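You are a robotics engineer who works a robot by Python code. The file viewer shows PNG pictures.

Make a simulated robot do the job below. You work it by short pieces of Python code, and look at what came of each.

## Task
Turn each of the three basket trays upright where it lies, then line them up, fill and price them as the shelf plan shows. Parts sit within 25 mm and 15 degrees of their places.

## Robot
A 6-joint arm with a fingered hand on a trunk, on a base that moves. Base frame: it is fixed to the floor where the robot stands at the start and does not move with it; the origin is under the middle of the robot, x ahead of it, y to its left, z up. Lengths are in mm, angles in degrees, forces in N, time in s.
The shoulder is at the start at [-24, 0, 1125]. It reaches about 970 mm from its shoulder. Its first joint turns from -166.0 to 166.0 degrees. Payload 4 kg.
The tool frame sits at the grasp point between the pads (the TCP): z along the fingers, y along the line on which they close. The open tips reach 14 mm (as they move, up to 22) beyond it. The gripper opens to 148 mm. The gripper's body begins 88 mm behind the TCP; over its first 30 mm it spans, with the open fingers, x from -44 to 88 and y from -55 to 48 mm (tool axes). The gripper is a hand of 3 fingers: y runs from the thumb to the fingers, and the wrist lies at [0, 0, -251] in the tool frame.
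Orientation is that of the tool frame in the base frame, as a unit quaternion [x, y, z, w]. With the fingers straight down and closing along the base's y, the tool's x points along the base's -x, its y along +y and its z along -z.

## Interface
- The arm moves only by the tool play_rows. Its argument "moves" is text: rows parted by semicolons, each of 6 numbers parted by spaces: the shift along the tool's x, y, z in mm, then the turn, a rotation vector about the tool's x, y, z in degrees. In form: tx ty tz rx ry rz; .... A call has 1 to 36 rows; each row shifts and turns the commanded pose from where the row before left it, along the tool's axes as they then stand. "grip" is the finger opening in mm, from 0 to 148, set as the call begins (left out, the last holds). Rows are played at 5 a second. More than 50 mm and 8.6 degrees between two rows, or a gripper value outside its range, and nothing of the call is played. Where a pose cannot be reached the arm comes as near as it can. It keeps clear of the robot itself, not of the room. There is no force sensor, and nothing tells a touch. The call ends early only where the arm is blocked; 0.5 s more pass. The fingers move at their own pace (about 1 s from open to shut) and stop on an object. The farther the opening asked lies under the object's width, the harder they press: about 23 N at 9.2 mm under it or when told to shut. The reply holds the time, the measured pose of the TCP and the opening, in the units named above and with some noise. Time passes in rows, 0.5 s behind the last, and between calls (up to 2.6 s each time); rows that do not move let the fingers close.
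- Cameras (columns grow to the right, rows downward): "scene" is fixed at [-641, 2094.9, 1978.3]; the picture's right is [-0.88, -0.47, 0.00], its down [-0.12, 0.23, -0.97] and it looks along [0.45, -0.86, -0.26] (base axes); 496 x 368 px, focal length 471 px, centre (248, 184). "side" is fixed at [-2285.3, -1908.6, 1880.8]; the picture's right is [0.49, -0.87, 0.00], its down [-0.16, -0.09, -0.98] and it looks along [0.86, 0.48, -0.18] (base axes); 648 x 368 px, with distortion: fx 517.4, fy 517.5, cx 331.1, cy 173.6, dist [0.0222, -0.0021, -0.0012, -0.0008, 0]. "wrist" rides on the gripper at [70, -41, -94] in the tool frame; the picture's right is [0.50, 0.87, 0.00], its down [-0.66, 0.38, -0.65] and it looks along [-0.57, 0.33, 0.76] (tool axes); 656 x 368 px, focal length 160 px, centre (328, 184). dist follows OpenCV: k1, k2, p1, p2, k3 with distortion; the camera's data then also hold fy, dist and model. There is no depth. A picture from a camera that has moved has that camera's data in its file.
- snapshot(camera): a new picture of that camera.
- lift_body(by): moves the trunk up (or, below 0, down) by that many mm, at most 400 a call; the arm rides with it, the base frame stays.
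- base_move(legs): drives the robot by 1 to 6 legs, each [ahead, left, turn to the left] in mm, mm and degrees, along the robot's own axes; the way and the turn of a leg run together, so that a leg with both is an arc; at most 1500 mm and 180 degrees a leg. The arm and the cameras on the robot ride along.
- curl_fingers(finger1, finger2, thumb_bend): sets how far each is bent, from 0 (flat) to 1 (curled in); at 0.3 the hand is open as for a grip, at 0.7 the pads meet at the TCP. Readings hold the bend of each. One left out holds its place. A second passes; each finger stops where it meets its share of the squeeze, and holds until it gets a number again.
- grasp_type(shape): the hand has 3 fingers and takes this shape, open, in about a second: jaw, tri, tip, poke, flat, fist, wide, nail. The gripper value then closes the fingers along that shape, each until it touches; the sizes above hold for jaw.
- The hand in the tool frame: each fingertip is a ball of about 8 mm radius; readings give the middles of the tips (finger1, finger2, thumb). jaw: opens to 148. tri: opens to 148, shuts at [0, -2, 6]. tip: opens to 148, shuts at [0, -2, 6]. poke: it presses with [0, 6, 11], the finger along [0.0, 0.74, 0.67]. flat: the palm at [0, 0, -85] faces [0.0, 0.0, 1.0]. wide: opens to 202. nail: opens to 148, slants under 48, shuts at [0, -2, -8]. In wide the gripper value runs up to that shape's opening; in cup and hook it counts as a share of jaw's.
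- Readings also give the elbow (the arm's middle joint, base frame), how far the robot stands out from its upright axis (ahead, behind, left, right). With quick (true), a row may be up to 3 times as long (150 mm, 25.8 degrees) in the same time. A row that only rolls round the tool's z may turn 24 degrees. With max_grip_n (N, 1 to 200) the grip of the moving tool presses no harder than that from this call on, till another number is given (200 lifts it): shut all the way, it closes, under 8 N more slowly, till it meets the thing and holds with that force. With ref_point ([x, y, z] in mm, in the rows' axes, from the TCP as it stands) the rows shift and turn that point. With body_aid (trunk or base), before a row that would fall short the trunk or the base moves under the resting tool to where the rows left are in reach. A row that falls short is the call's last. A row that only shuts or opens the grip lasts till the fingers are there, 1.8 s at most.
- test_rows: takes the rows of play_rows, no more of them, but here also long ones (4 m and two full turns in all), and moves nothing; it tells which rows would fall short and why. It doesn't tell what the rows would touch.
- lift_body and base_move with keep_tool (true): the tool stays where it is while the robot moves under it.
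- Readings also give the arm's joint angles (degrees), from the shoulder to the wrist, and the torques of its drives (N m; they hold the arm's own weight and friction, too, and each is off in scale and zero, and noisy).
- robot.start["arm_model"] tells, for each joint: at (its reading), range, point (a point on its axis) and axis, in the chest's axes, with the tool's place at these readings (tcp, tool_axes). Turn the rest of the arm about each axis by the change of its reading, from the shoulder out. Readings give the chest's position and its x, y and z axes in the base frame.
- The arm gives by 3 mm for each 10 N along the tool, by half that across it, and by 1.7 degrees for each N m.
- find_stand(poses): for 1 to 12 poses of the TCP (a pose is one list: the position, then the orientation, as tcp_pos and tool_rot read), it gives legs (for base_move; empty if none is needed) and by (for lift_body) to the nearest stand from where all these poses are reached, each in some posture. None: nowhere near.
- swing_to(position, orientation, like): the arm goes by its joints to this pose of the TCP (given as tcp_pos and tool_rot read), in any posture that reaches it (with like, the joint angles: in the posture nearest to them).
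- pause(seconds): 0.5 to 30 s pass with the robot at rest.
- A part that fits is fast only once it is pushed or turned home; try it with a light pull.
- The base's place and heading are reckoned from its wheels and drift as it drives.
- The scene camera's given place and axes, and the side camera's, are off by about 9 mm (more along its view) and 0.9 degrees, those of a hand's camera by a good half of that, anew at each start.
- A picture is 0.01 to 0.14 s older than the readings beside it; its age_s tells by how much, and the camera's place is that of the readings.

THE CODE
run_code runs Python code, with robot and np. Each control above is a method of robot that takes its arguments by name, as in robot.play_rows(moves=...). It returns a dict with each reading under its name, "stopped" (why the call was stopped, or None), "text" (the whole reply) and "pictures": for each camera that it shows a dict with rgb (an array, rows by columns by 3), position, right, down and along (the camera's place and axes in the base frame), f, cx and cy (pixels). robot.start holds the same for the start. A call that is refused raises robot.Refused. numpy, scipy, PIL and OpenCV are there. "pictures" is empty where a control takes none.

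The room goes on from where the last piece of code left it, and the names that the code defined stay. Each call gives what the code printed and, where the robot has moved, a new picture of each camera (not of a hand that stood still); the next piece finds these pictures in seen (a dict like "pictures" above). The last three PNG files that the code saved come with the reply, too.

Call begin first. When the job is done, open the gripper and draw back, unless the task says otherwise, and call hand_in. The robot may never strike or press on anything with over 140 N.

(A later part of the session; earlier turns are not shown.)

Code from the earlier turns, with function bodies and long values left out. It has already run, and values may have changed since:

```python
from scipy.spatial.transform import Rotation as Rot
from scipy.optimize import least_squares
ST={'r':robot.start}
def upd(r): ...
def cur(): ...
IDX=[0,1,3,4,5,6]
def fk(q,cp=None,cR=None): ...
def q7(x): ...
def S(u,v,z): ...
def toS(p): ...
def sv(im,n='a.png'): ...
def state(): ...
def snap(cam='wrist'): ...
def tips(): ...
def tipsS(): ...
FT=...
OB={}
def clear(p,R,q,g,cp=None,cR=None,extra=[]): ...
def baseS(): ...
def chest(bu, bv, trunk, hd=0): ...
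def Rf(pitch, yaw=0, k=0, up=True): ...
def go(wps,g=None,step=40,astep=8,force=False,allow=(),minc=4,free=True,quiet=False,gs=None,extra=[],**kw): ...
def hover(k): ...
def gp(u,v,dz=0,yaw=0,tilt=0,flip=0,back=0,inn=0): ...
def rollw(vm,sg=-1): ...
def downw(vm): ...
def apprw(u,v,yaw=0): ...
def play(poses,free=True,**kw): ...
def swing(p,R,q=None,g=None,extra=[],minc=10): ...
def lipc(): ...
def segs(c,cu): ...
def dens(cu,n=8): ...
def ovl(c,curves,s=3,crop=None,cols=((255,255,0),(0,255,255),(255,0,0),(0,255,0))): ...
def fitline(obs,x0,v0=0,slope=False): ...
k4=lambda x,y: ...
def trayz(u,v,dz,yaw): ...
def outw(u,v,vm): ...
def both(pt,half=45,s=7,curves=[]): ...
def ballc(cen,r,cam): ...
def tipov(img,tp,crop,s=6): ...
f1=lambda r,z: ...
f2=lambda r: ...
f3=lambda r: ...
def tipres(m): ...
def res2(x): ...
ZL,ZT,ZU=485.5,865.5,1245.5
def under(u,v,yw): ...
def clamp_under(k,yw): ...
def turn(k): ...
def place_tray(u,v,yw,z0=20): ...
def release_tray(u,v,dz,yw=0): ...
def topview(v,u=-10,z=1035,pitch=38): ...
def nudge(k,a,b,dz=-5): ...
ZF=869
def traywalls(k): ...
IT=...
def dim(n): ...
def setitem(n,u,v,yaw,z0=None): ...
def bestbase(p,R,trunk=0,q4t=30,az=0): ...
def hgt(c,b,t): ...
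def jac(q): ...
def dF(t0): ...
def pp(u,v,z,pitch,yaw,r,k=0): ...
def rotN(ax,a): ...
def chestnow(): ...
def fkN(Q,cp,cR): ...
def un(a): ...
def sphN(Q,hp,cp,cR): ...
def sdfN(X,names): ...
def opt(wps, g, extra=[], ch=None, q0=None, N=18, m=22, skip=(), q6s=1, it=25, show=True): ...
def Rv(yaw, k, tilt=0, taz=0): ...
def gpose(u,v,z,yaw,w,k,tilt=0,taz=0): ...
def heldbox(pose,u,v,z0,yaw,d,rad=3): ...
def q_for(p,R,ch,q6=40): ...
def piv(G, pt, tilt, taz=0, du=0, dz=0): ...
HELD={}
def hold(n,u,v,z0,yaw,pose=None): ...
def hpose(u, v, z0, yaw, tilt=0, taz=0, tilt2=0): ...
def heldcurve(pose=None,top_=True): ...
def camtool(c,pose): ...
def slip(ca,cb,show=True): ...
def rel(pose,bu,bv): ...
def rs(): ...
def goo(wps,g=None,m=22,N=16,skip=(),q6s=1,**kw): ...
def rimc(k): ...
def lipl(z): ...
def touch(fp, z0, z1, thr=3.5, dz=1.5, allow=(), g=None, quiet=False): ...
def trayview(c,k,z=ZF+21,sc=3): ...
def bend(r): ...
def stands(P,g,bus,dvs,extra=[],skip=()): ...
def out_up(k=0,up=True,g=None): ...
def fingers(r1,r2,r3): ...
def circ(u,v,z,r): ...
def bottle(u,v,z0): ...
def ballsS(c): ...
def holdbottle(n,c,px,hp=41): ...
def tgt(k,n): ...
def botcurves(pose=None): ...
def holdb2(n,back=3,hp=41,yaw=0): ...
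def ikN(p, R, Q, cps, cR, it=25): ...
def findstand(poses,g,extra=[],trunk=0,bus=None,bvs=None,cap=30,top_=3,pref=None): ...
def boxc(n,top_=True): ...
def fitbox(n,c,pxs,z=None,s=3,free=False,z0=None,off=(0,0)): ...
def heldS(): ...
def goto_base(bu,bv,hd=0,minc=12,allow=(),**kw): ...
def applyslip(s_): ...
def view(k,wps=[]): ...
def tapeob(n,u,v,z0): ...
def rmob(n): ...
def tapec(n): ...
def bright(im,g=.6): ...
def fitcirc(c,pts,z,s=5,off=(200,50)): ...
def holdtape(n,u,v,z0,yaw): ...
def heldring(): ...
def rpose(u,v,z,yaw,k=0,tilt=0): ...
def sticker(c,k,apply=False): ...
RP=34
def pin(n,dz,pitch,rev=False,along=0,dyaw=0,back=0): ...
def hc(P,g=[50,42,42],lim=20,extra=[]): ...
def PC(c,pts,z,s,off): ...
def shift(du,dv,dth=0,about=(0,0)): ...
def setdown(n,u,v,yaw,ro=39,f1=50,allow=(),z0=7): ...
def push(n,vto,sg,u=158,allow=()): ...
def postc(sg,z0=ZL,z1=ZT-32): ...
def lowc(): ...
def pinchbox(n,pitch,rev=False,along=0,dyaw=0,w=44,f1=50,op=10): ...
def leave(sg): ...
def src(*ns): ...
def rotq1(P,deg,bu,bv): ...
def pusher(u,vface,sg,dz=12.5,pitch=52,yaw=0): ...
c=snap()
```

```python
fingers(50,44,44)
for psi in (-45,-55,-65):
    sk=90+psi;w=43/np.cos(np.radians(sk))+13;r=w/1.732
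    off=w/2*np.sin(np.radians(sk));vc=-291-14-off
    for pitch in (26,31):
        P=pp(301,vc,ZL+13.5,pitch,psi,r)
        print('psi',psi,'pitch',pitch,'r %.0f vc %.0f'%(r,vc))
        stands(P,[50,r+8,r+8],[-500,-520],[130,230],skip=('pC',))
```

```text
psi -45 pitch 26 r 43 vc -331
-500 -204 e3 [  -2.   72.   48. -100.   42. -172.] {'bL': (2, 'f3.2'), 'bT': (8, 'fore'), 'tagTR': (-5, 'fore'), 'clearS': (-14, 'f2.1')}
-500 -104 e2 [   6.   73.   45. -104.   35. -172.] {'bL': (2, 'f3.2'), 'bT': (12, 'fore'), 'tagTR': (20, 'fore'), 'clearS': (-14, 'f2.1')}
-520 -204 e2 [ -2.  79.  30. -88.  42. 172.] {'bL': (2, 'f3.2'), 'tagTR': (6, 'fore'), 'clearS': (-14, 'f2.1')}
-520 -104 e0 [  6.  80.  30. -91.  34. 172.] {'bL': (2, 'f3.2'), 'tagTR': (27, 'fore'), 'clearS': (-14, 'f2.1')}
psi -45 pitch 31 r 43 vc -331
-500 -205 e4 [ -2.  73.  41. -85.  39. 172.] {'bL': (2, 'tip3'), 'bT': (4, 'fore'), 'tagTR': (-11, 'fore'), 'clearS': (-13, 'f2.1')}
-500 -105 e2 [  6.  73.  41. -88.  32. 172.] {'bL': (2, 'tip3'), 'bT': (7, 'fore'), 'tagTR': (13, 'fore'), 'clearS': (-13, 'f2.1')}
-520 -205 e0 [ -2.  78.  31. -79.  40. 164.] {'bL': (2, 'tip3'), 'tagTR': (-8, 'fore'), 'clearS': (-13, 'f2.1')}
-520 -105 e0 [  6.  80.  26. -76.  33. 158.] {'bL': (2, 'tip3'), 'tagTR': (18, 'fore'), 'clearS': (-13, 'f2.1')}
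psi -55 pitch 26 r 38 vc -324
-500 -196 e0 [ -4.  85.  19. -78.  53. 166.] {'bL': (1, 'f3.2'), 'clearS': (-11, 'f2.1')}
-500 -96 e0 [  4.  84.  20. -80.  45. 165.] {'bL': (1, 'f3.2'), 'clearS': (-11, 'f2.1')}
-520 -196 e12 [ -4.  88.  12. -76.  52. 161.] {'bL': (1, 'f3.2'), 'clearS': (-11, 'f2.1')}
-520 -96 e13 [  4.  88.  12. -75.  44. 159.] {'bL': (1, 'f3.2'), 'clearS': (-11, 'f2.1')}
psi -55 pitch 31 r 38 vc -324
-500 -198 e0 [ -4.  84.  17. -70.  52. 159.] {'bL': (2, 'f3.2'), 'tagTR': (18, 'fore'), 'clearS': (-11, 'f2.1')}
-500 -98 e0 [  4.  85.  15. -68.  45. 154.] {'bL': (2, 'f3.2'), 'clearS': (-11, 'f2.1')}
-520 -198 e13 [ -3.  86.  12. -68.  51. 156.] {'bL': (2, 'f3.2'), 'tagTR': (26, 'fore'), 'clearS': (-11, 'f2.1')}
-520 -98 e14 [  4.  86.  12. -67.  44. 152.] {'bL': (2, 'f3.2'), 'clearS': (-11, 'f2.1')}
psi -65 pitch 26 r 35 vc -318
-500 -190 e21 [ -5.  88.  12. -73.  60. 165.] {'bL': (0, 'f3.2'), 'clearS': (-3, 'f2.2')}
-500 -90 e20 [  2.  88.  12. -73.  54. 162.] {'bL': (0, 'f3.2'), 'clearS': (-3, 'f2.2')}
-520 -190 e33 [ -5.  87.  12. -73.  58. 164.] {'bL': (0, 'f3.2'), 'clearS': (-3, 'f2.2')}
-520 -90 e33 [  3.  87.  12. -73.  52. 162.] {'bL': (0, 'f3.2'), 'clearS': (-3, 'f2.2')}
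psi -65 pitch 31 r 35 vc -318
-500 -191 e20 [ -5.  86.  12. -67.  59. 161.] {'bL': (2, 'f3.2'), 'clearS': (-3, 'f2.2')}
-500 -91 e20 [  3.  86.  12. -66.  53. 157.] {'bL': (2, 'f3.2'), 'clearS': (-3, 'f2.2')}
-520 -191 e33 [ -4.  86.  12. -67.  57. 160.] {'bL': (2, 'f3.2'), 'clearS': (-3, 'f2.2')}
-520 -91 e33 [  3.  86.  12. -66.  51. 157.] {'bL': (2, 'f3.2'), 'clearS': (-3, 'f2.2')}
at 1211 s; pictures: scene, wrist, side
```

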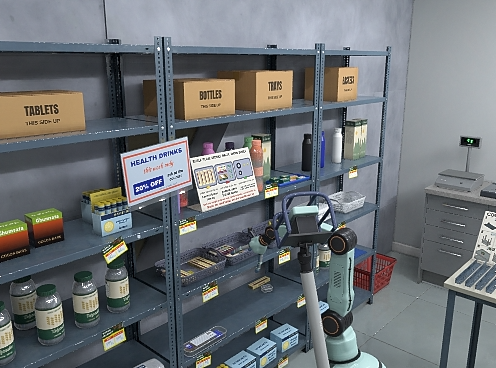

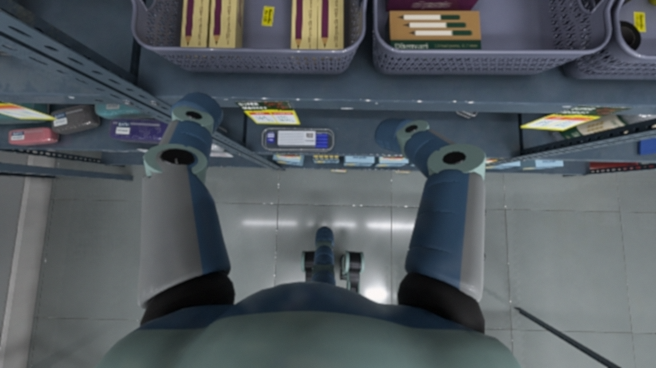

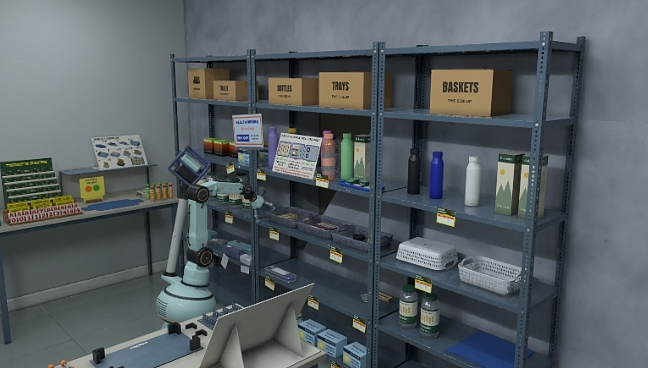

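```python
def fork(psi,pitch,dz=13.5,end=14,back=0):
    u,v,y=IT['pC'];sk=(psi-(y-180));w=43/np.cos(np.radians(sk))+13;r=w/1.732
    al=89-end-abs(w/2*np.sin(np.radians(sk)));a=np.radians(y);b=np.radians(psi)
    return pp(u+al*np.cos(a)-back*np.cos(b),v+al*np.sin(a)-back*np.sin(b),ZL+dz,pitch,psi,r),r
for psi in (-65,-72,-80):
    for pitch in (30,38):
        P,r=fork(psi,pitch)
        print('psi',psi,'pitch',pitch,'r %.0f'%r)
        stands(P,[50,r+5,r+5],[-470,-450,-430,-410],[230],skip=('pC','bL'))
```

```text
psi -65 pitch 30 r 35
-470 -91 e0 [  3.  87.  12. -68.  55. 159.] {'clearS': (-1, 'f2.2')}
-450 -91 e3 [  3.  76.  34. -76.  52. 172.] {'bT': (-8, 'fore'), 'clearS': (-1, 'f2.2')}
-430 -91 e5 [   3.   69.   53.  -86.   49. -172.] {'bT': (-47, 'fore'), 't2F0': (2, 'fore'), 't2R0': (9, 'fore'), 't2F1': (17, 'fore'), 't2R1': (26, 'fore'), 't2F2': (27, 'fore'), 'clearS': (-1, 'f2.2')}
-410 -91 e0 [   3.   66.   58.  -87.   50. -170.] {'bT': (-58, 'fore'), 't2F0': (-19, 'fore'), 't2R0': (-2, 'fore'), 't2F1': (-5, 'fore'), 't2R1': (10, 'fore'), 't2F2': (6, 'fore'), 't2R2': (25, 'fore'), 't3F0': (22, 'fore'), 't3F1': (29, 'fore'), 'clearS': (-1, 'f2.2')}
psi -65 pitch 38 r 35
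-470 -94 e2 [  4.  85.  12. -56.  54. 150.] {'clearS': (-1, 'f2.2')}
-450 -94 e0 [  4.  73.  37. -65.  48. 164.] {'bT': (-30, 'fore'), 't2F0': (22, 'fore'), 't2R0': (21, 'fore'), 'clearS': (-1, 'f2.2')}
-430 -94 e1 [  4.  68.  48. -71.  46. 172.] {'bT': (-54, 'fore'), 't2F0': (-5, 'fore'), 't2R0': (-6, 'fore'), 't2F1': (9, 'fore'), 't2R1': (13, 'fore'), 't2F2': (21, 'fore'), 't2R2': (30, 'fore'), 't3F0': (16, 'fore'), 't3L0': (23, 'fore'), 't3F1': (26, 'fore'), 't3L1': (30, 'fore'), 'clearS': (-1, 'f2.2')}
-410 -94 e0 [  4.  64.  57. 104. -44.  -1.] {'bT': (-55, 'fore'), 't2F0': (-25, 'fore'), 't2R0': (-19, 'fore'), 't2F1': (-16, 'fore'), 't2R1': (-6, 'fore'), 't2F2': (-6, 'fore'), 't2R2': (7, 'fore'), 't3F0': (7, 'fore'), 't3L0': (18, 'fore'), 't3F1': (12, 'fore'), 't3L1': (18, 'fore'), 't3F2': (17, 'fore'), 't3L2': (17, 'fore'), 'clearS': (-1, 'f2.2')}
psi -72 pitch 30 r 34
-470 -88 e15 [  2.  87.  12. -67.  60. 161.] {'clearS': (7, 'f2.2')}
-450 -88 e3 [  2.  87.  12. -67.  62. 162.] {'clearS': (7, 'f2.2')}
-430 -88 e3 [  2.  78.  31. -71.  59. 172.] {'bT': (-13, 'fore'), 'clearS': (7, 'f2.2')}
-410 -88 e6 [   2.   69.   52.  -81.   55. -172.] {'bT': (-52, 'fore'), 't2F0': (-9, 'fore'), 't2R0': (12, 'fore'), 't2F1': (3, 'fore'), 't2R1': (24, 'fore'), 't2F2': (18, 'fore'), 'clearS': (7, 'f2.2')}
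psi -72 pitch 38 r 34
-470 -90 e15 [  3.  84.  12. -56.  59. 154.] {'wall': (27, 'cam'), 'clearS': (7, 'f2.2')}
-450 -90 e2 [  3.  85.  12. -56.  60. 154.] {'bT': (25, 'fore'), 'wall': (27, 'cam'), 'clearS': (7, 'f2.2')}
-430 -90 e0 [  3.  74.  36. -63.  54. 167.] {'bT': (-31, 'fore'), 'wall': (27, 'cam'), 't2F0': (12, 'fore'), 't2R0': (16, 'fore'), 'clearS': (7, 'f2.2')}
-410 -90 e3 [  4.  69.  45. -66.  52. 172.] {'bT': (-52, 'fore'), 'wall': (27, 'cam'), 't2F0': (-16, 'fore'), 't2R0': (-3, 'fore'), 't2F1': (1, 'fore'), 't2R1': (12, 'fore'), 't2F2': (14, 'fore'), 't2R2': (29, 'fore'), 't3F0': (20, 'fore'), 't3F1': (29, 'fore'), 'clearS': (7, 'f2.2')}
psi -80 pitch 30 r 33
-470 -83 e32 [  2.  86.  12. -65.  65. 165.] {'wall': (21, 'cam'), 'clearS': (16, 'f2.2')}
-450 -83 e20 [  2.  86.  12. -65.  66. 165.] {'wall': (21, 'cam'), 'clearS': (16, 'f2.2')}
-430 -83 e8 [  1.  87.  12. -65.  68. 165.] {'wall': (21, 'cam'), 'clearS': (16, 'f2.2')}
-410 -83 e1 [  1.  81.  25. -67.  67. 172.] {'bT': (-3, 'fore'), 'wall': (21, 'cam'), 'clearS': (16, 'f2.2')}
psi -80 pitch 38 r 33
-470 -86 e30 [  3.  84.  12. -56.  63. 159.] {'bT': (29, 'fore'), 'wall': (18, 'cam'), 'clearS': (16, 'f2.2')}
-450 -86 e18 [  3.  84.  12. -56.  65. 159.] {'bT': (23, 'fore'), 'wall': (18, 'cam'), 'clearS': (16, 'f2.2')}
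-430 -86 e6 [  3.  85.  12. -56.  67. 159.] {'bT': (18, 'fore'), 'wall': (18, 'cam'), 'clearS': (16, 'f2.2')}
-410 -86 e0 [  3.  76.  31. -60.  62. 169.] {'bT': (-36, 'fore'), 'wall': (18, 'cam'), 't2F0': (12, 'fore'), 't2R0': (22, 'fore'), 't2F1': (30, 'fore'), 'clearS': (16, 'f2.2')}
at 1211 s; pictures: none, as the robot has not moved
```

```python
print({k:v for k,v in ST['r'].items() if 'stand' in k or 'ahead' in k})
def q4of(P,ch):
    q=q_for(*P,ch);e=np.linalg.norm(fk(q,*ch)[0]-P[0]);return q,e
def reachd(P,ch): # shoulder-wrist distance
    w=P[0]-251*P[1][:,2];return np.linalg.norm(w-SH(ch))
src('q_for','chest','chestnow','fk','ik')
BU,BV=-452,-90
for psi in (-72,-74):
  for dz,pitch,back in ((13.5,31,0),(36,26,0),(42,25,110)):
    u,v,y=IT['pC'];P=pp(301-back*np.cos(np.radians(psi)),-316-back*np.sin(np.radians(psi)),ZL+dz,pitch,psi,34,2)
    stands(P,[42,42,50],[BU],[BV-toS(P[0])[1]],skip=('bL',))
```

```text
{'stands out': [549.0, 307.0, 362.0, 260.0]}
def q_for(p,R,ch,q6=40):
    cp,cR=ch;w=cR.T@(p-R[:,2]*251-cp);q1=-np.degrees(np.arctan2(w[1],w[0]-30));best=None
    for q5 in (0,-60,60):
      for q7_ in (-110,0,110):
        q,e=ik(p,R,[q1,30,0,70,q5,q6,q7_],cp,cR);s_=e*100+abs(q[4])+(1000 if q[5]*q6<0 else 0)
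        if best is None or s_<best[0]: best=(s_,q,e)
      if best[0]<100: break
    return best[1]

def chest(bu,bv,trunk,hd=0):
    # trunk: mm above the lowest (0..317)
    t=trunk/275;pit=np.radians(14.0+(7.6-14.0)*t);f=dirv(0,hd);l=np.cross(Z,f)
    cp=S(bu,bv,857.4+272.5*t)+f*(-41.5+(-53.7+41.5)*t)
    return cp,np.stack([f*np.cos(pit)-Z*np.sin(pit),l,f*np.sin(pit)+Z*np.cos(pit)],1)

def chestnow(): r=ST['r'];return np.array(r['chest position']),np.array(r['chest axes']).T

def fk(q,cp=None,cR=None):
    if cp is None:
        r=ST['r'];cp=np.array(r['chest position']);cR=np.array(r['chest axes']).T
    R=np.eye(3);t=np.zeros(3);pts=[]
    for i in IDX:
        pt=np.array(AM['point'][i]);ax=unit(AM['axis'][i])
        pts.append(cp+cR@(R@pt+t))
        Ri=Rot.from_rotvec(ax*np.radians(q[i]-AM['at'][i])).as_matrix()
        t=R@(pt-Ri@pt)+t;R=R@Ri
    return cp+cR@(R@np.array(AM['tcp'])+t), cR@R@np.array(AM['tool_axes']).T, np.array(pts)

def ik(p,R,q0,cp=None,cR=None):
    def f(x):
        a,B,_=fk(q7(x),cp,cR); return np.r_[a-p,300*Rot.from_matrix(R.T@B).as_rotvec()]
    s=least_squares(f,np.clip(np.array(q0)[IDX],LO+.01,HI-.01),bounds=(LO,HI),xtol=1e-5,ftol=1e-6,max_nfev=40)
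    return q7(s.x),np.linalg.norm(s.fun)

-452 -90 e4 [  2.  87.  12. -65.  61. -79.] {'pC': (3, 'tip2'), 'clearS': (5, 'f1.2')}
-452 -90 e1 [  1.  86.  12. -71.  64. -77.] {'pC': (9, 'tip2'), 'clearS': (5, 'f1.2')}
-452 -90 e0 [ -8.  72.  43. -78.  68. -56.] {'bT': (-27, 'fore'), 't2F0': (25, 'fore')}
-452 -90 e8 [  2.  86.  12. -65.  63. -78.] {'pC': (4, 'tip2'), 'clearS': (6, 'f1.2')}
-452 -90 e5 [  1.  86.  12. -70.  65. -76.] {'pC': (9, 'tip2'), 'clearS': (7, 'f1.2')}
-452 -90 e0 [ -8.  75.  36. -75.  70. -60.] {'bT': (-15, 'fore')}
at 1211 s; pictures: none, as the robot has not moved
```

```python
BU,BV=-446,-90
def fk2(u,v,dz,pitch,psi): return pp(u,v,ZL+dz,pitch,psi,34,2)
G=fk2(301,-316,13.5,31,-72);Hh=fk2(301,-316,38,25,-72)
for P in (G,Hh,rotq1(Hh,4,BU,BV),rotq1(Hh,8,BU,BV)): stands(P,[42,42,50],[BU],[BV-toS(P[0])[1]],skip=('bL',))
fingers(42,42,50)
goo([(S(-150,200,1000),Rf(45,0,0,True))],N=8)
goto_base(-760,-90)
state()
b=baseS();pre=rel(rotq1(Hh,6,BU,BV),BU,BV)
ch=chestnow();q=q_for(*pre,ch);print(q[IDX],toS(pre[0]))
```

```text
-446 -90 e0 [  2.  86.  13. -66.  62. -79.] {'pC': (3, 'tip2'), 'clearS': (5, 'f1.2')}
-446 -90 e0 [  1.  80.  26. -75.  62. -68.] {'bT': (6, 'fore'), 'pC': (10, 'tip2'), 'clearS': (6, 'f1.2')}
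-446 -90 e0 [ -3.  80.  26. -76.  62. -68.] {'bT': (6, 'fore'), 'pC': (14, 'tip1')}
-446 -90 e0 [ -7.  80.  25. -77.  63. -68.] {'bT': (8, 'fore'), 'wall': (30, 'f2.2')}
opt {} q [ -6. -21. 108.  -7.  30.  59.] [ -0. -21. 111.   0.  35. 128.]
base [-765.72  -85.59   -0.95]
t 1218.5 tcpS [-260.44  -89.77 1000.2 ] z [0.71, -0.0, -0.71] y [0.35, -0.87, 0.36] gap 66.8 q [ -0.3 -20.8 111.4   0.3  30.1  59.3] trunk 0.0
[ -5.85  79.1   28.02 -77.64  62.41 -66.47] [   1.39 -231.35  541.44]
at 1219 s; pictures: scene, wrist, side
```

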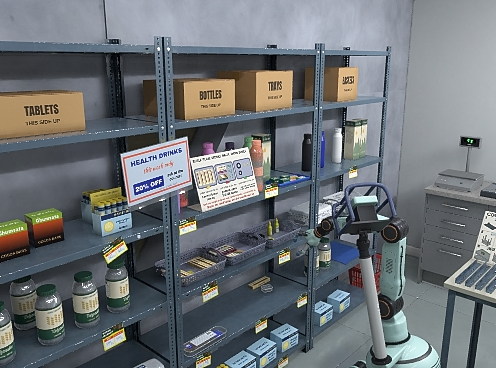

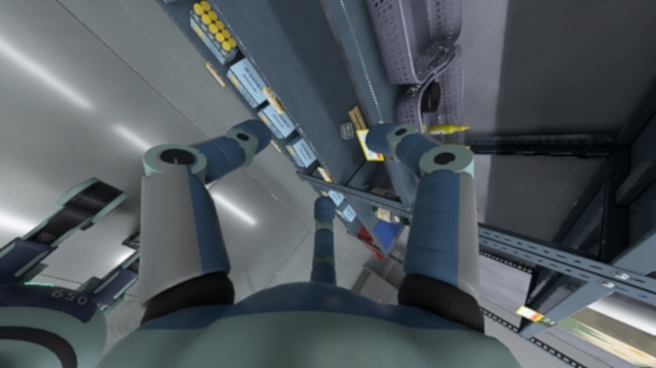

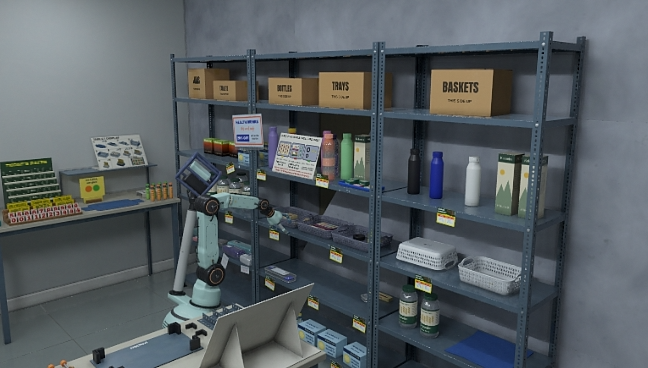

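```python
from scipy.optimize import brentq
def wdist(q4,ch):
    p,R,pts=fk(q7([0,80,q4,0,40,0]),*ch);return np.linalg.norm(p-251*R[:,2]-pts[1])
def fk3(u,v,dz,pitch,ch=None,q4=15):
    ch=ch or chestnow()
    def f(psi):
        P=fk2(u,v,dz,pitch,psi);w=P[0]-251*P[1][:,2];q1=-np.degrees(np.arctan2(*(ch[1].T@(w-ch[0])-[30,0,0])[[1,0]]))
        q=q7([q1,84,q4,-70,60,-75])
        def g(x):
            p,R,_=fk(q7([x[0],x[1],q4,x[2],x[3],x[4]]),*ch);P=fk2(u,v,dz,pitch,x[5]);return np.r_[p-P[0],300*Rot.from_matrix(P[1].T@R).as_rotvec()]
        return least_squares(g,[q1,84,-70,60,-75,psi])
    s=f(-72);fk3.psi=s.x[5];fk3.q=np.array([s.x[0],s.x[1],q4,*s.x[2:5]]);fk3.e=np.linalg.norm(s.fun)
    return fk2(u,v,dz,pitch,s.x[5])
def clr(P,q,ch,g,lim=30,skip=('bL',),ex=[]): return {k:(round(float(x[0])),x[1]) for k,x in clear(*P,q7(q),g,*ch,ex).items() if x[0]<lim and k not in skip}
for BU in (-446,-436):
  ch=chest(BU,BV,0)
  for a in ((301,-316,13.5,31),(301,-316,38,26),(312,-260,40,25),(315,-200,40,25)):
    P=fk3(*a,ch);print(BU,a,'psi %.1f e %.1f'%(fk3.psi,fk3.e),fk3.q.round(),clr(P,fk3.q,ch,[40,42,50]))
def goq(qt,g=None,n=14,**kw):
    q0=np.array(ST['r']['joint angles'])[IDX];w=[fk(q7(q0+(np.array(qt)-q0)*t))[:2] for t in np.linspace(0,1,n+1)[1:]]
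    return go(w,g=g,extra=HELD.get('ex',[]),**kw)
```

```text
-446 (301, -316, 13.5, 31) psi -71.9 e 0.0 [  2.  85.  15. -66.  61. -78.] {'pC': (3, 'tip1'), 'clearS': (5, 'f1.2')}
-446 (301, -316, 38, 26) psi -73.5 e 0.0 [  1.  85.  15. -71.  65. -75.] {'bT': (30, 'fore'), 'pC': (11, 'tip2'), 'clearS': (8, 'f1.2')}
-446 (312, -260, 40, 25) psi -70.2 e 0.0 [ -3.  85.  15. -73.  66. -74.] {'pC': (18, 'tip1')}
-446 (315, -200, 40, 25) psi -67.8 e 0.0 [ -8.  85.  15. -73.  68. -73.] {}
-436 (301, -316, 13.5, 31) psi -74.8 e 0.0 [  2.  85.  15. -65.  64. -76.] {'bT': (28, 'fore'), 'pC': (3, 'tip1'), 'clearS': (7, 'f1.2')}
-436 (301, -316, 38, 26) psi -76.1 e 0.0 [  1.  85.  15. -70.  67. -74.] {'bT': (24, 'fore'), 'pC': (11, 'tip2'), 'clearS': (10, 'f1.2')}
-436 (312, -260, 40, 25) psi -72.9 e 0.0 [ -4.  85.  15. -72.  69. -73.] {'bT': (26, 'fore'), 'pC': (20, 'tip1')}
-436 (315, -200, 40, 25) psi -70.4 e 0.0 [ -8.  85.  15. -73.  71. -72.] {'bT': (28, 'fore')}
at 1219 s; pictures: none, as the robot has not moved
```

```python
BU=-438;ch=chest(BU,BV,0)
P=fk3(315,-200,42,25,ch,17);qh=fk3.q.copy();print(qh)
goq([-5,45,75,-35,42,0],step=35,astep=8)
goq(qh,step=30,astep=8)
state();upd(robot.pause(seconds=.5));c=snap();sv(ovl(c,lowc()+[lipl(ZT-32)],3))
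```

```text
[ -8.09  83.94  17.   -72.97  70.2  -71.1 ]
chk n=19 err 0.0 dq 5 q4 75..111 q5 -35..0 q6 30..42 q7 -0..59 {}
chk n=14 err 0.0 dq 5 q4 17..75 q5 -73..-36 q6 42..70 q7 -71..1 {}
t 1226.0 tcpS [ -10.89 -211.71  547.3 ] z [0.3, -0.86, -0.42] y [-0.14, 0.4, -0.91] gap 66.7 q [ -7.9  83.2  18.3 -73.2  69.7 -70.5] trunk 0.0
at 1226 s; pictures: scene, wrist, side, a.png
```

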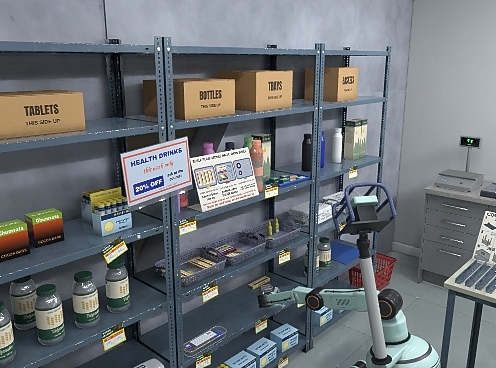

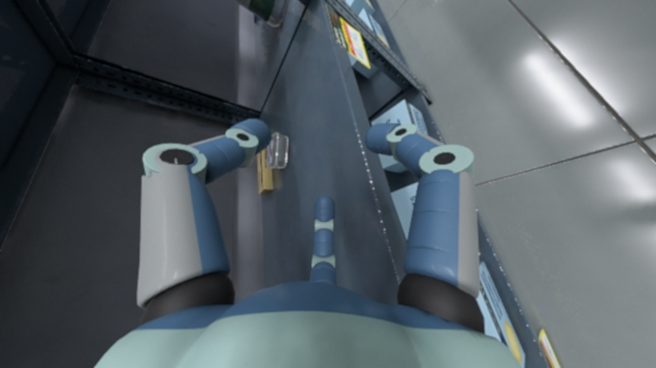

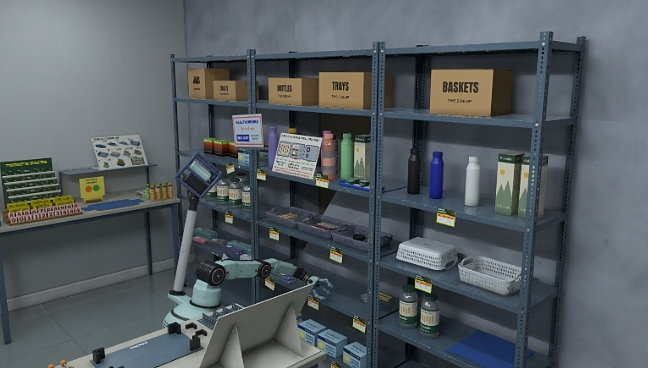

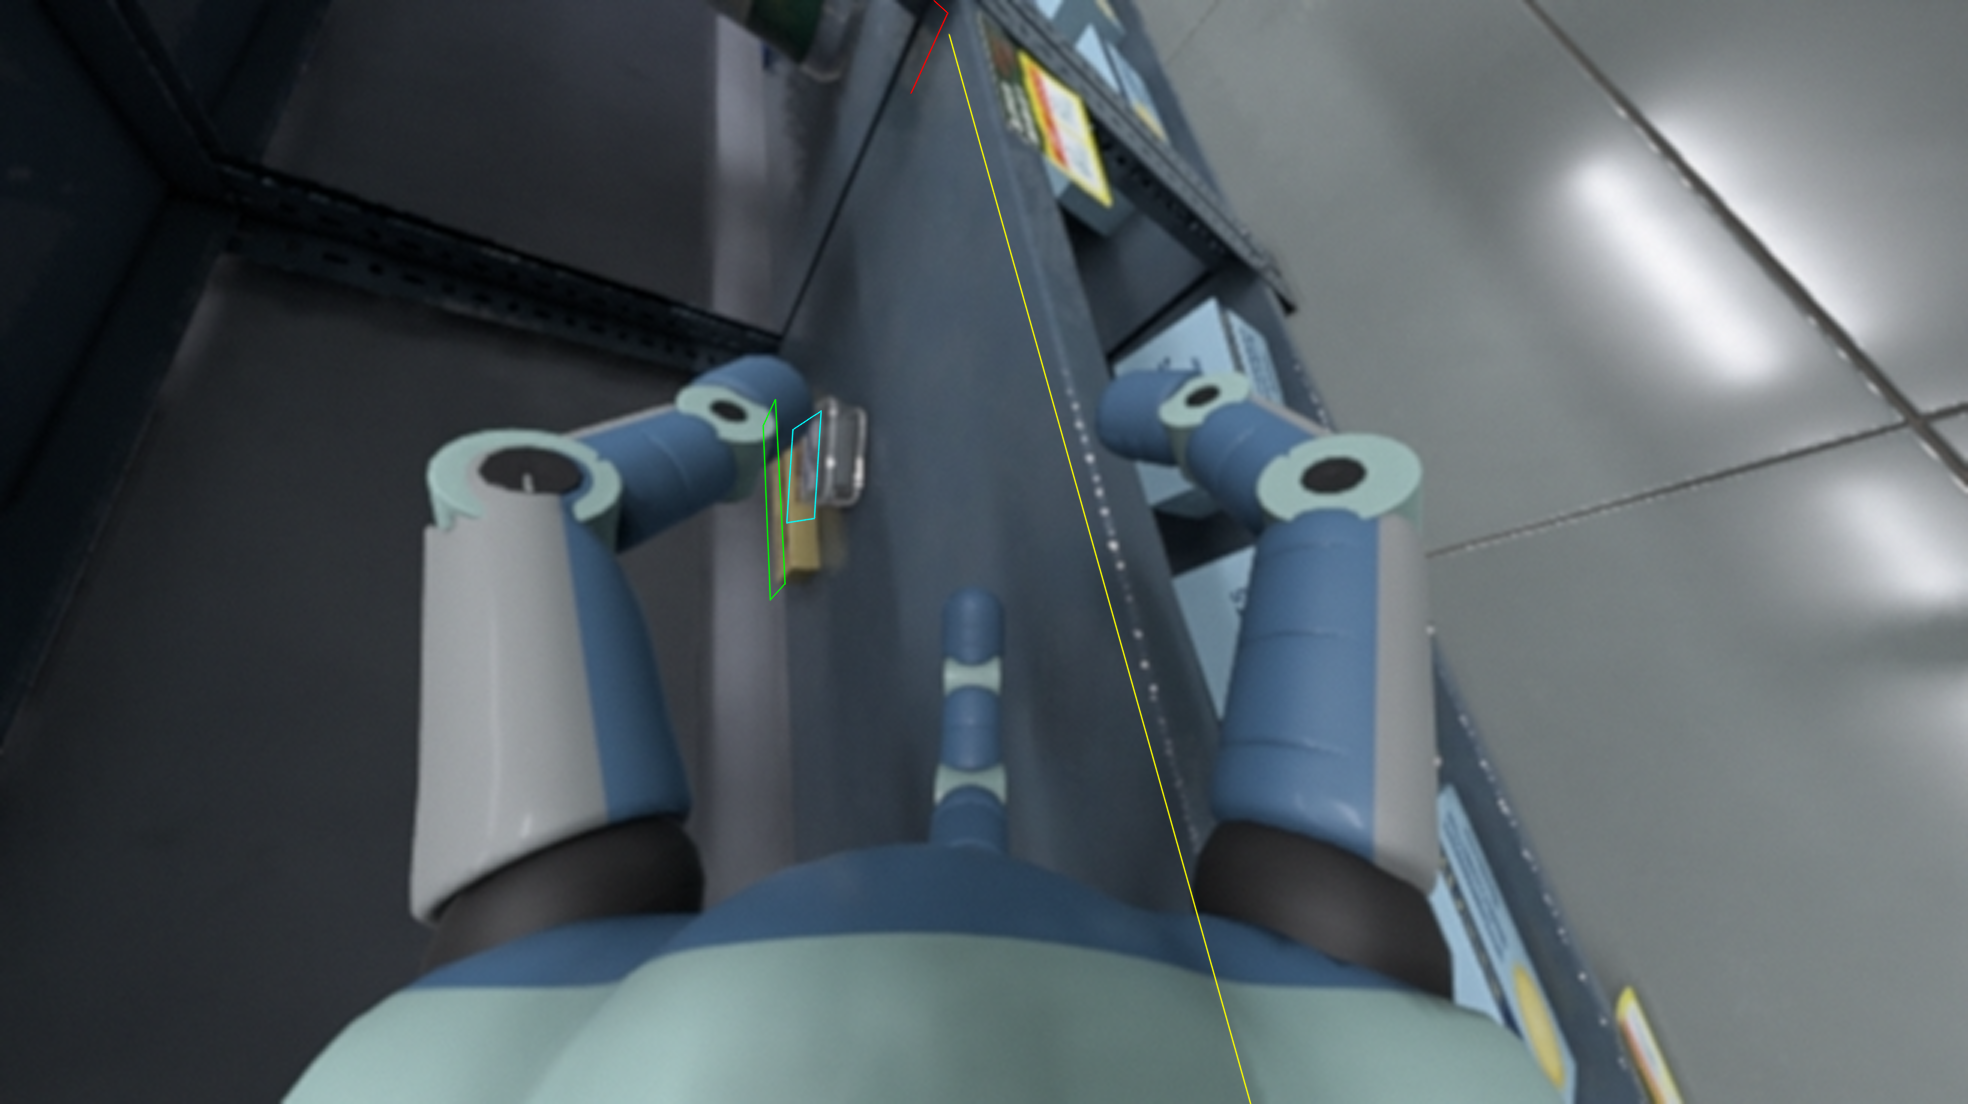

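```python
print(PC(c,[(985,100),(1040,300),(1078,418),(1112,545),(1153,690),(1190,820)],ZL-1,3,(0,0)))
print(PC(c,[(915,30),(850,180),(790,322)],ZL,3,(0,0)))
print(PC(c,[(818,568),(790,572),(818,510)],ZL,3,(0,0)))
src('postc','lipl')
sv(ovl(c,lowc(),10,(235,115,310,205)))
```

```text
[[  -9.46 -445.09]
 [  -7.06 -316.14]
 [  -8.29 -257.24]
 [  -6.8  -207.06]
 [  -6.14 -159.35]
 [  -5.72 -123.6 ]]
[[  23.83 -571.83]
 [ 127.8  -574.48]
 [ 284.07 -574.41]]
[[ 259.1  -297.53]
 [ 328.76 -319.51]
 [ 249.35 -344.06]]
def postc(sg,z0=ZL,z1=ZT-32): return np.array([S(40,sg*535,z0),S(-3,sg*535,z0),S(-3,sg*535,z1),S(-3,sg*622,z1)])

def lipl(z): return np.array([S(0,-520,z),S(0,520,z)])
at 1226 s; pictures: a.png
```

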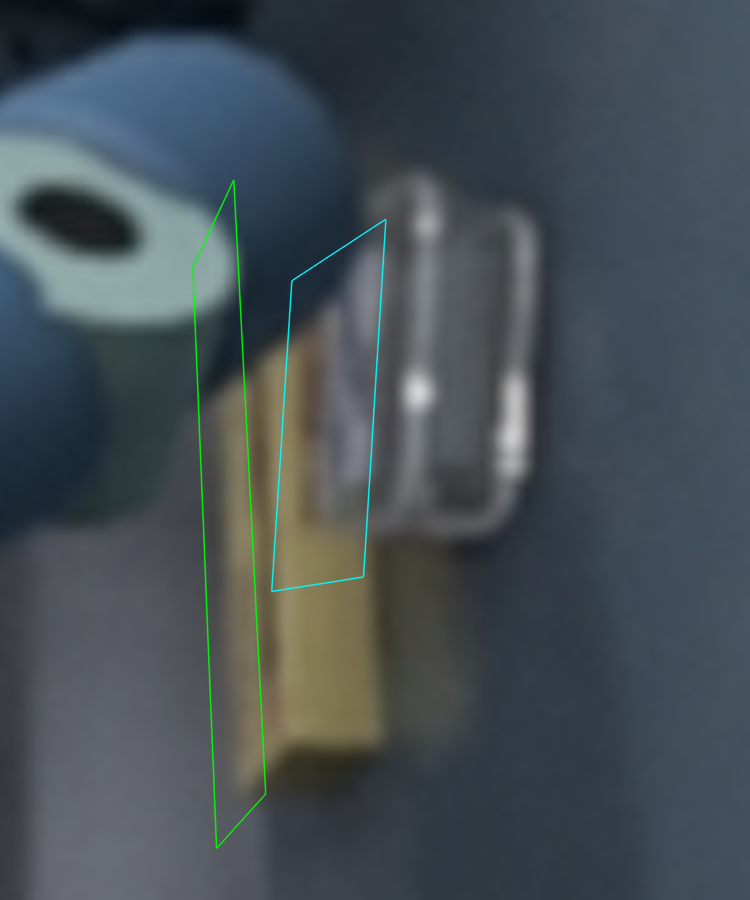

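```python
shift(-6.5,2,-.5,(0,-200));print(baseS())
goto_base(-520,-88)
upd(robot.pause(seconds=.5));c=snap();state();sv(ovl(c,lowc()+[lipl(ZT-32)],3))
```

```text
[-760.17  -94.53   -0.45]
base [-513.07  -87.39   -0.45]
t 1229.1 tcpS [ 240.96 -205.78  545.5 ] z [0.31, -0.85, -0.42] y [-0.14, 0.4, -0.91] gap 66.7 q [ -7.9  83.3  18.2 -73.2  69.8 -70.5] trunk -1.0
at 1229 s; pictures: scene, wrist, side, a.png
```

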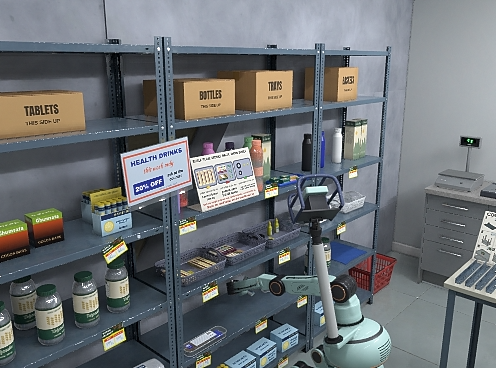

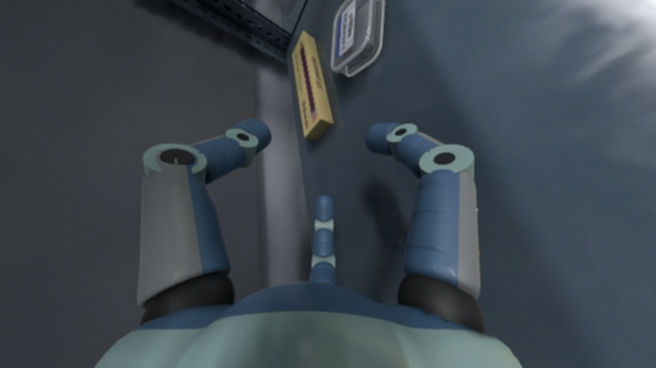

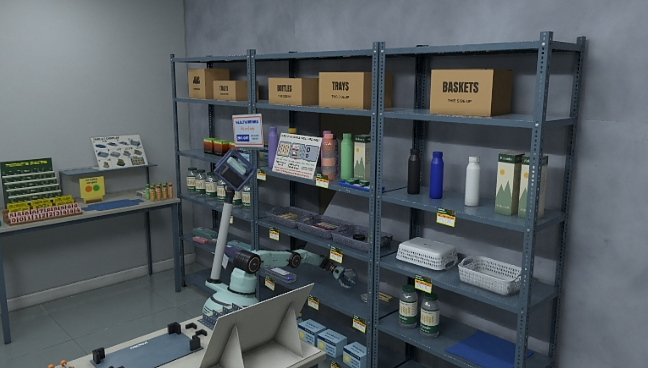

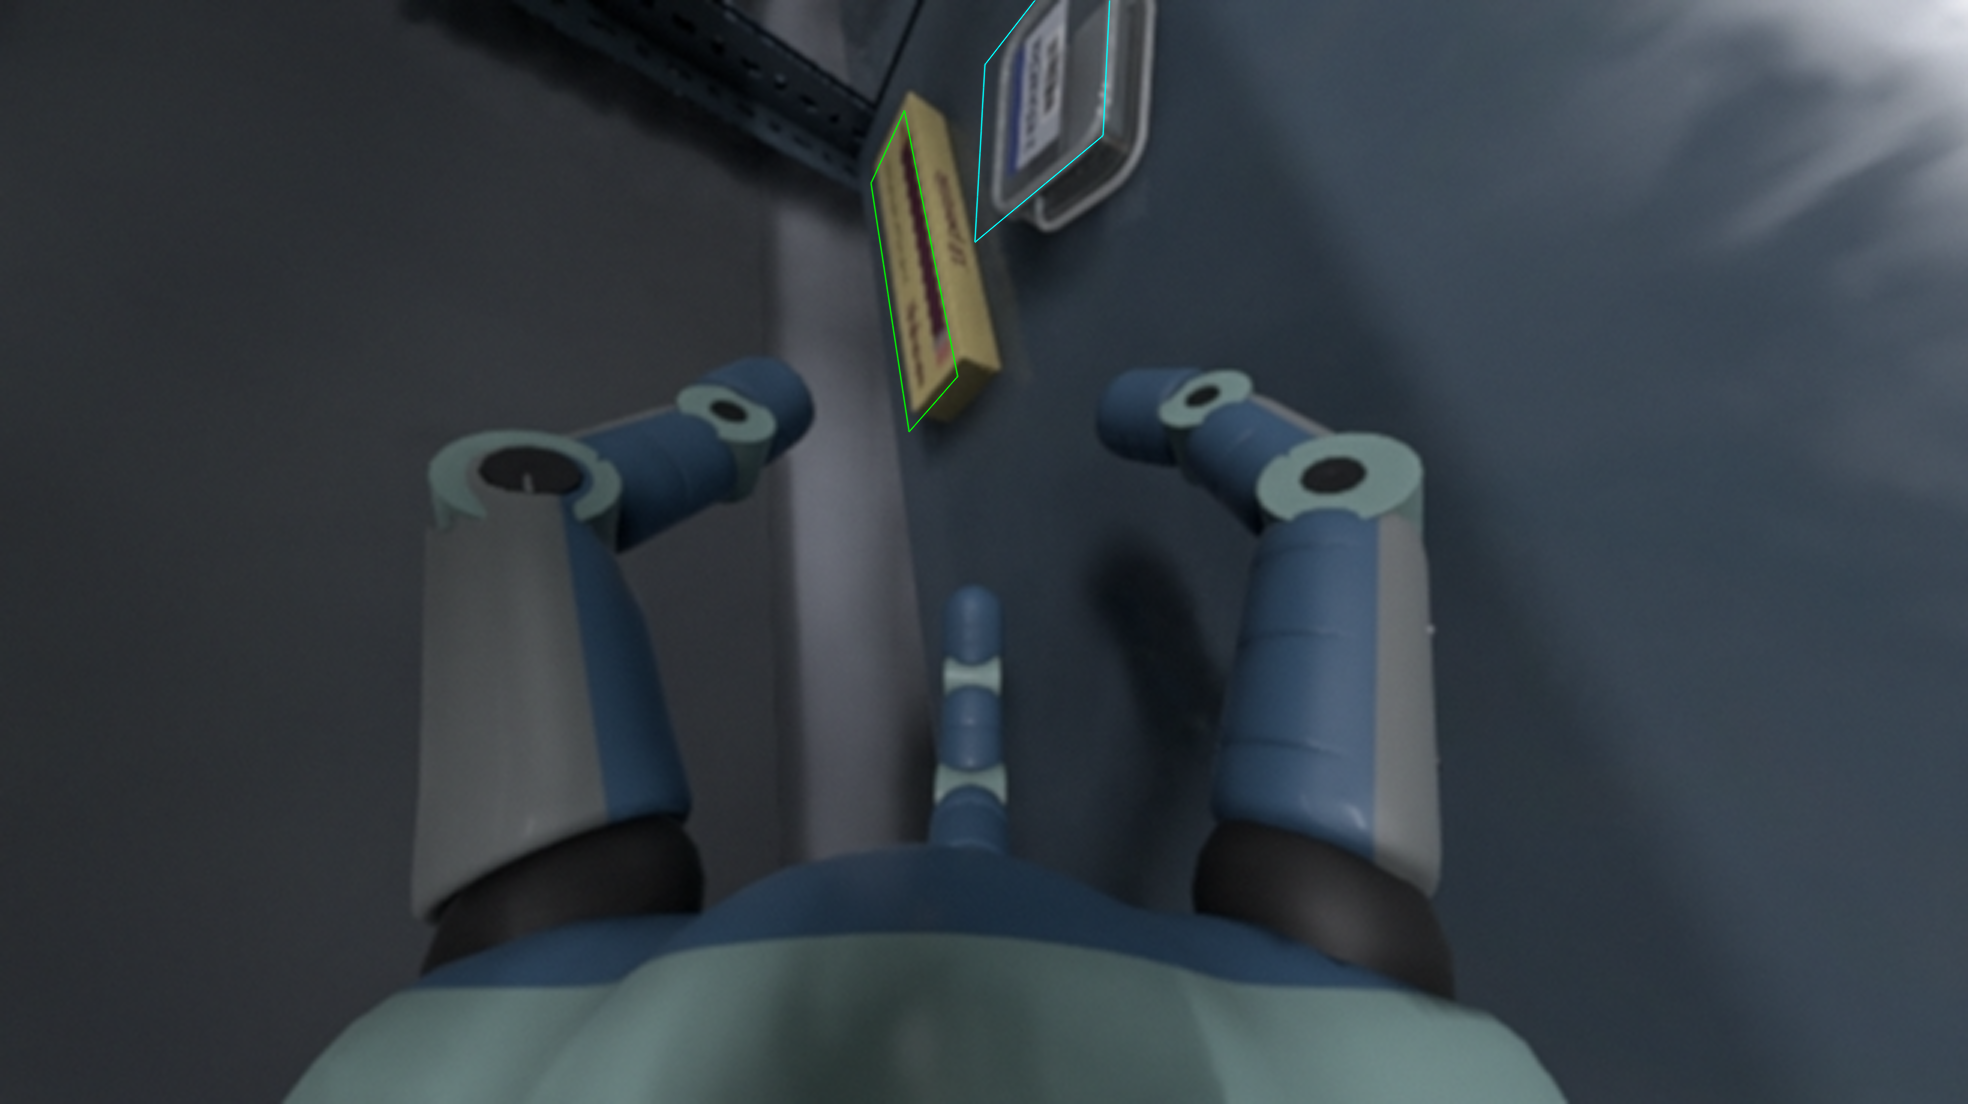

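```python
fitbox('pC',c,[(910,93),(961,362),(913,410),(874,168)])
print(PC(c,[(1000,208),(1117,125),(998,55)],ZL+26,3,(0,0)),PC(c,[(1047,230),(1143,160)],ZL+1,3,(0,0)),PC(c,[(1000,369),(945,422),(943,115)],ZL,3,(0,0)))
print(toS(boxc('clearS'))[:, :2].round()[::max(1,len(boxc('clearS'))//4)])
goto_base(-443,-92)
upd(robot.pause(seconds=.5));c=snap();state();print(clr(cur(),np.array(ST['r']['joint angles'])[IDX],chestnow(),rs(),40));sv(ovl(c,lowc()+[lipl(ZT-32)],3))
```

```text
pC [ 295.  -385.2   89.3  178.    43. ] res 2.9
[[ 231.3  -328.09]
 [ 185.27 -303.59]
 [ 213.49 -389.44]] [[ 230.44 -332.35]
 [ 189.63 -316.16]] [[ 273.18 -297.42]
 [ 318.27 -299.52]
 [ 270.83 -470.82]]
[[ 247. -330.]
 [ 190. -306.]
 [ 163. -372.]
 [ 220. -396.]
 [ 247. -330.]]
base [-443.2   -88.13   -0.35]
t 1230.8 tcpS [ 311.44 -210.74  547.  ] z [0.31, -0.85, -0.42] y [-0.14, 0.4, -0.91] gap 66.7 q [ -7.9  83.3  18.2 -73.2  69.8 -70.5] trunk -1.0
{'bT': (20, 'fore'), 'wall': (39, 'f2.2')}
at 1231 s; pictures: scene, wrist, side, a.png
```

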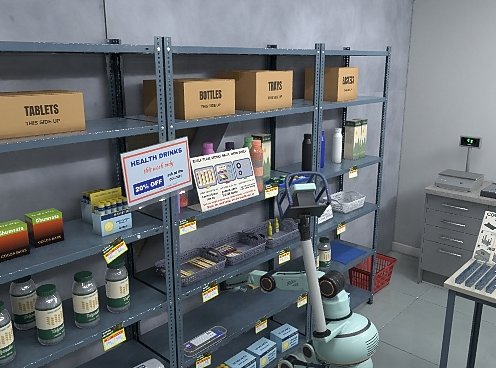

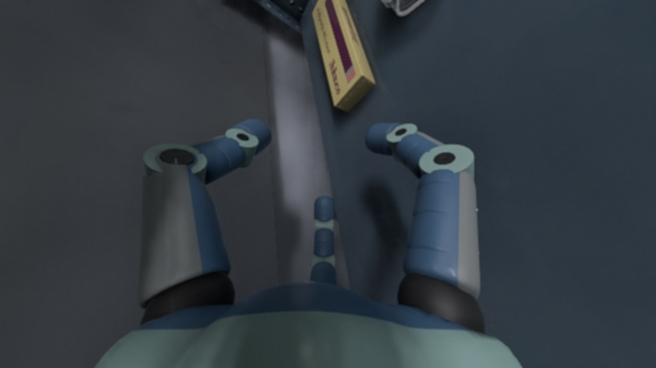

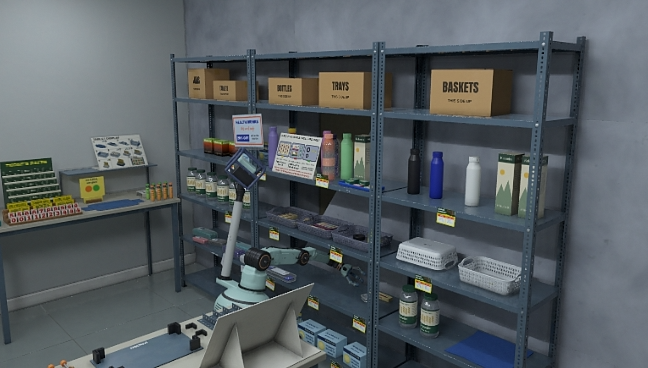

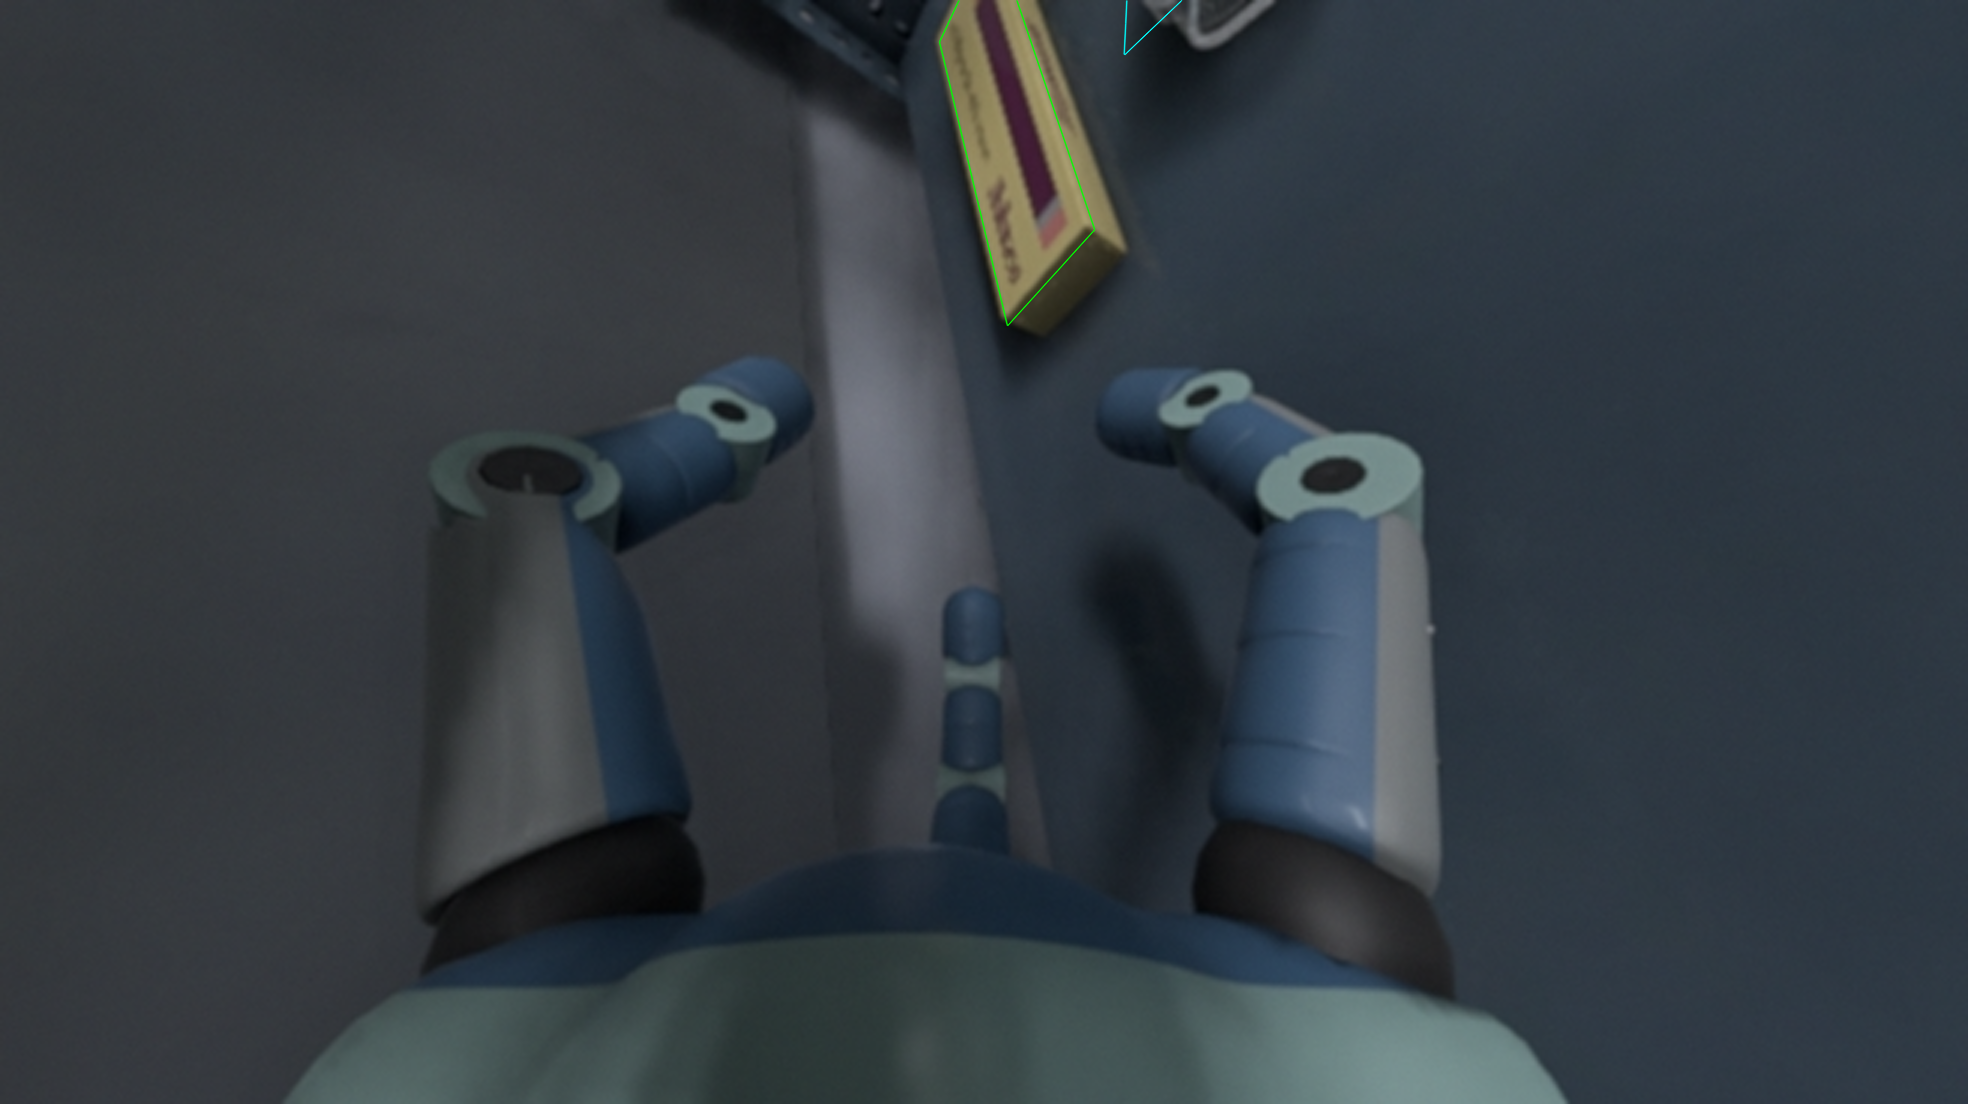

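```python
setitem('clearS',197,-354,-22,ZL)
w=[]
for a in ((305,-255,41,25),(299,-295,39,25.5),(296,-324,36,26.5)):
    P=fk3(*a,None,15.5);w.append(P);print(a,'psi %.1f'%fk3.psi,fk3.q.round(),clr(P,fk3.q,chestnow(),[42,42,50]))
P=fk3(296,-324,13.5,31,None,15.5);print('psi %.1f'%fk3.psi,fk3.q.round(),clr(P,fk3.q,chestnow(),[42,42,50]))
go(w,step=15,astep=3)
upd(robot.pause(seconds=.5));c=snap();state();print(tipsS());sv(ovl(c,lowc(),3))
```

```text
(305, -255, 41, 25) psi -72.8 [ -4.  85.  16. -72.  69. -72.] {'bT': (27, 'fore'), 'pC': (29, 'tip1')}
(299, -295, 39, 25.5) psi -74.8 [ -1.  85.  16. -71.  68. -73.] {'bT': (26, 'fore'), 'pC': (11, 'tip1')}
(296, -324, 36, 26.5) psi -75.5 [  1.  85.  16. -70.  66. -74.] {'bT': (26, 'fore'), 'pC': (10, 'tip2'), 'clearS': (5, 'f1.2')}
psi -74.2 [  2.  85.  16. -66.  63. -76.] {'bT': (29, 'fore'), 'pC': (5, 'tip2'), 'clearS': (3, 'f1.2')}
chk n=9 err 0.0 dq 1 q4 16..18 q5 -73..-70 q6 66..70 q7 -74..-70 {'pC': '11 tip2@8', 'clearS': '4 f1.2@8'}
t 1233.8 tcpS [ 297.09 -326.68  539.9 ] z [0.22, -0.87, -0.45] y [-0.11, 0.43, -0.89] gap 66.7 q [  1.1  84.3  16.  -70.2  65.8 -73.6] trunk -1.0
[[ 259.2  -331.65  516.85]
 [ 333.23 -313.57  518.05]
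 [ 304.48 -353.45  582.59]]
at 1234 s; pictures: scene, wrist, side, a.png
```

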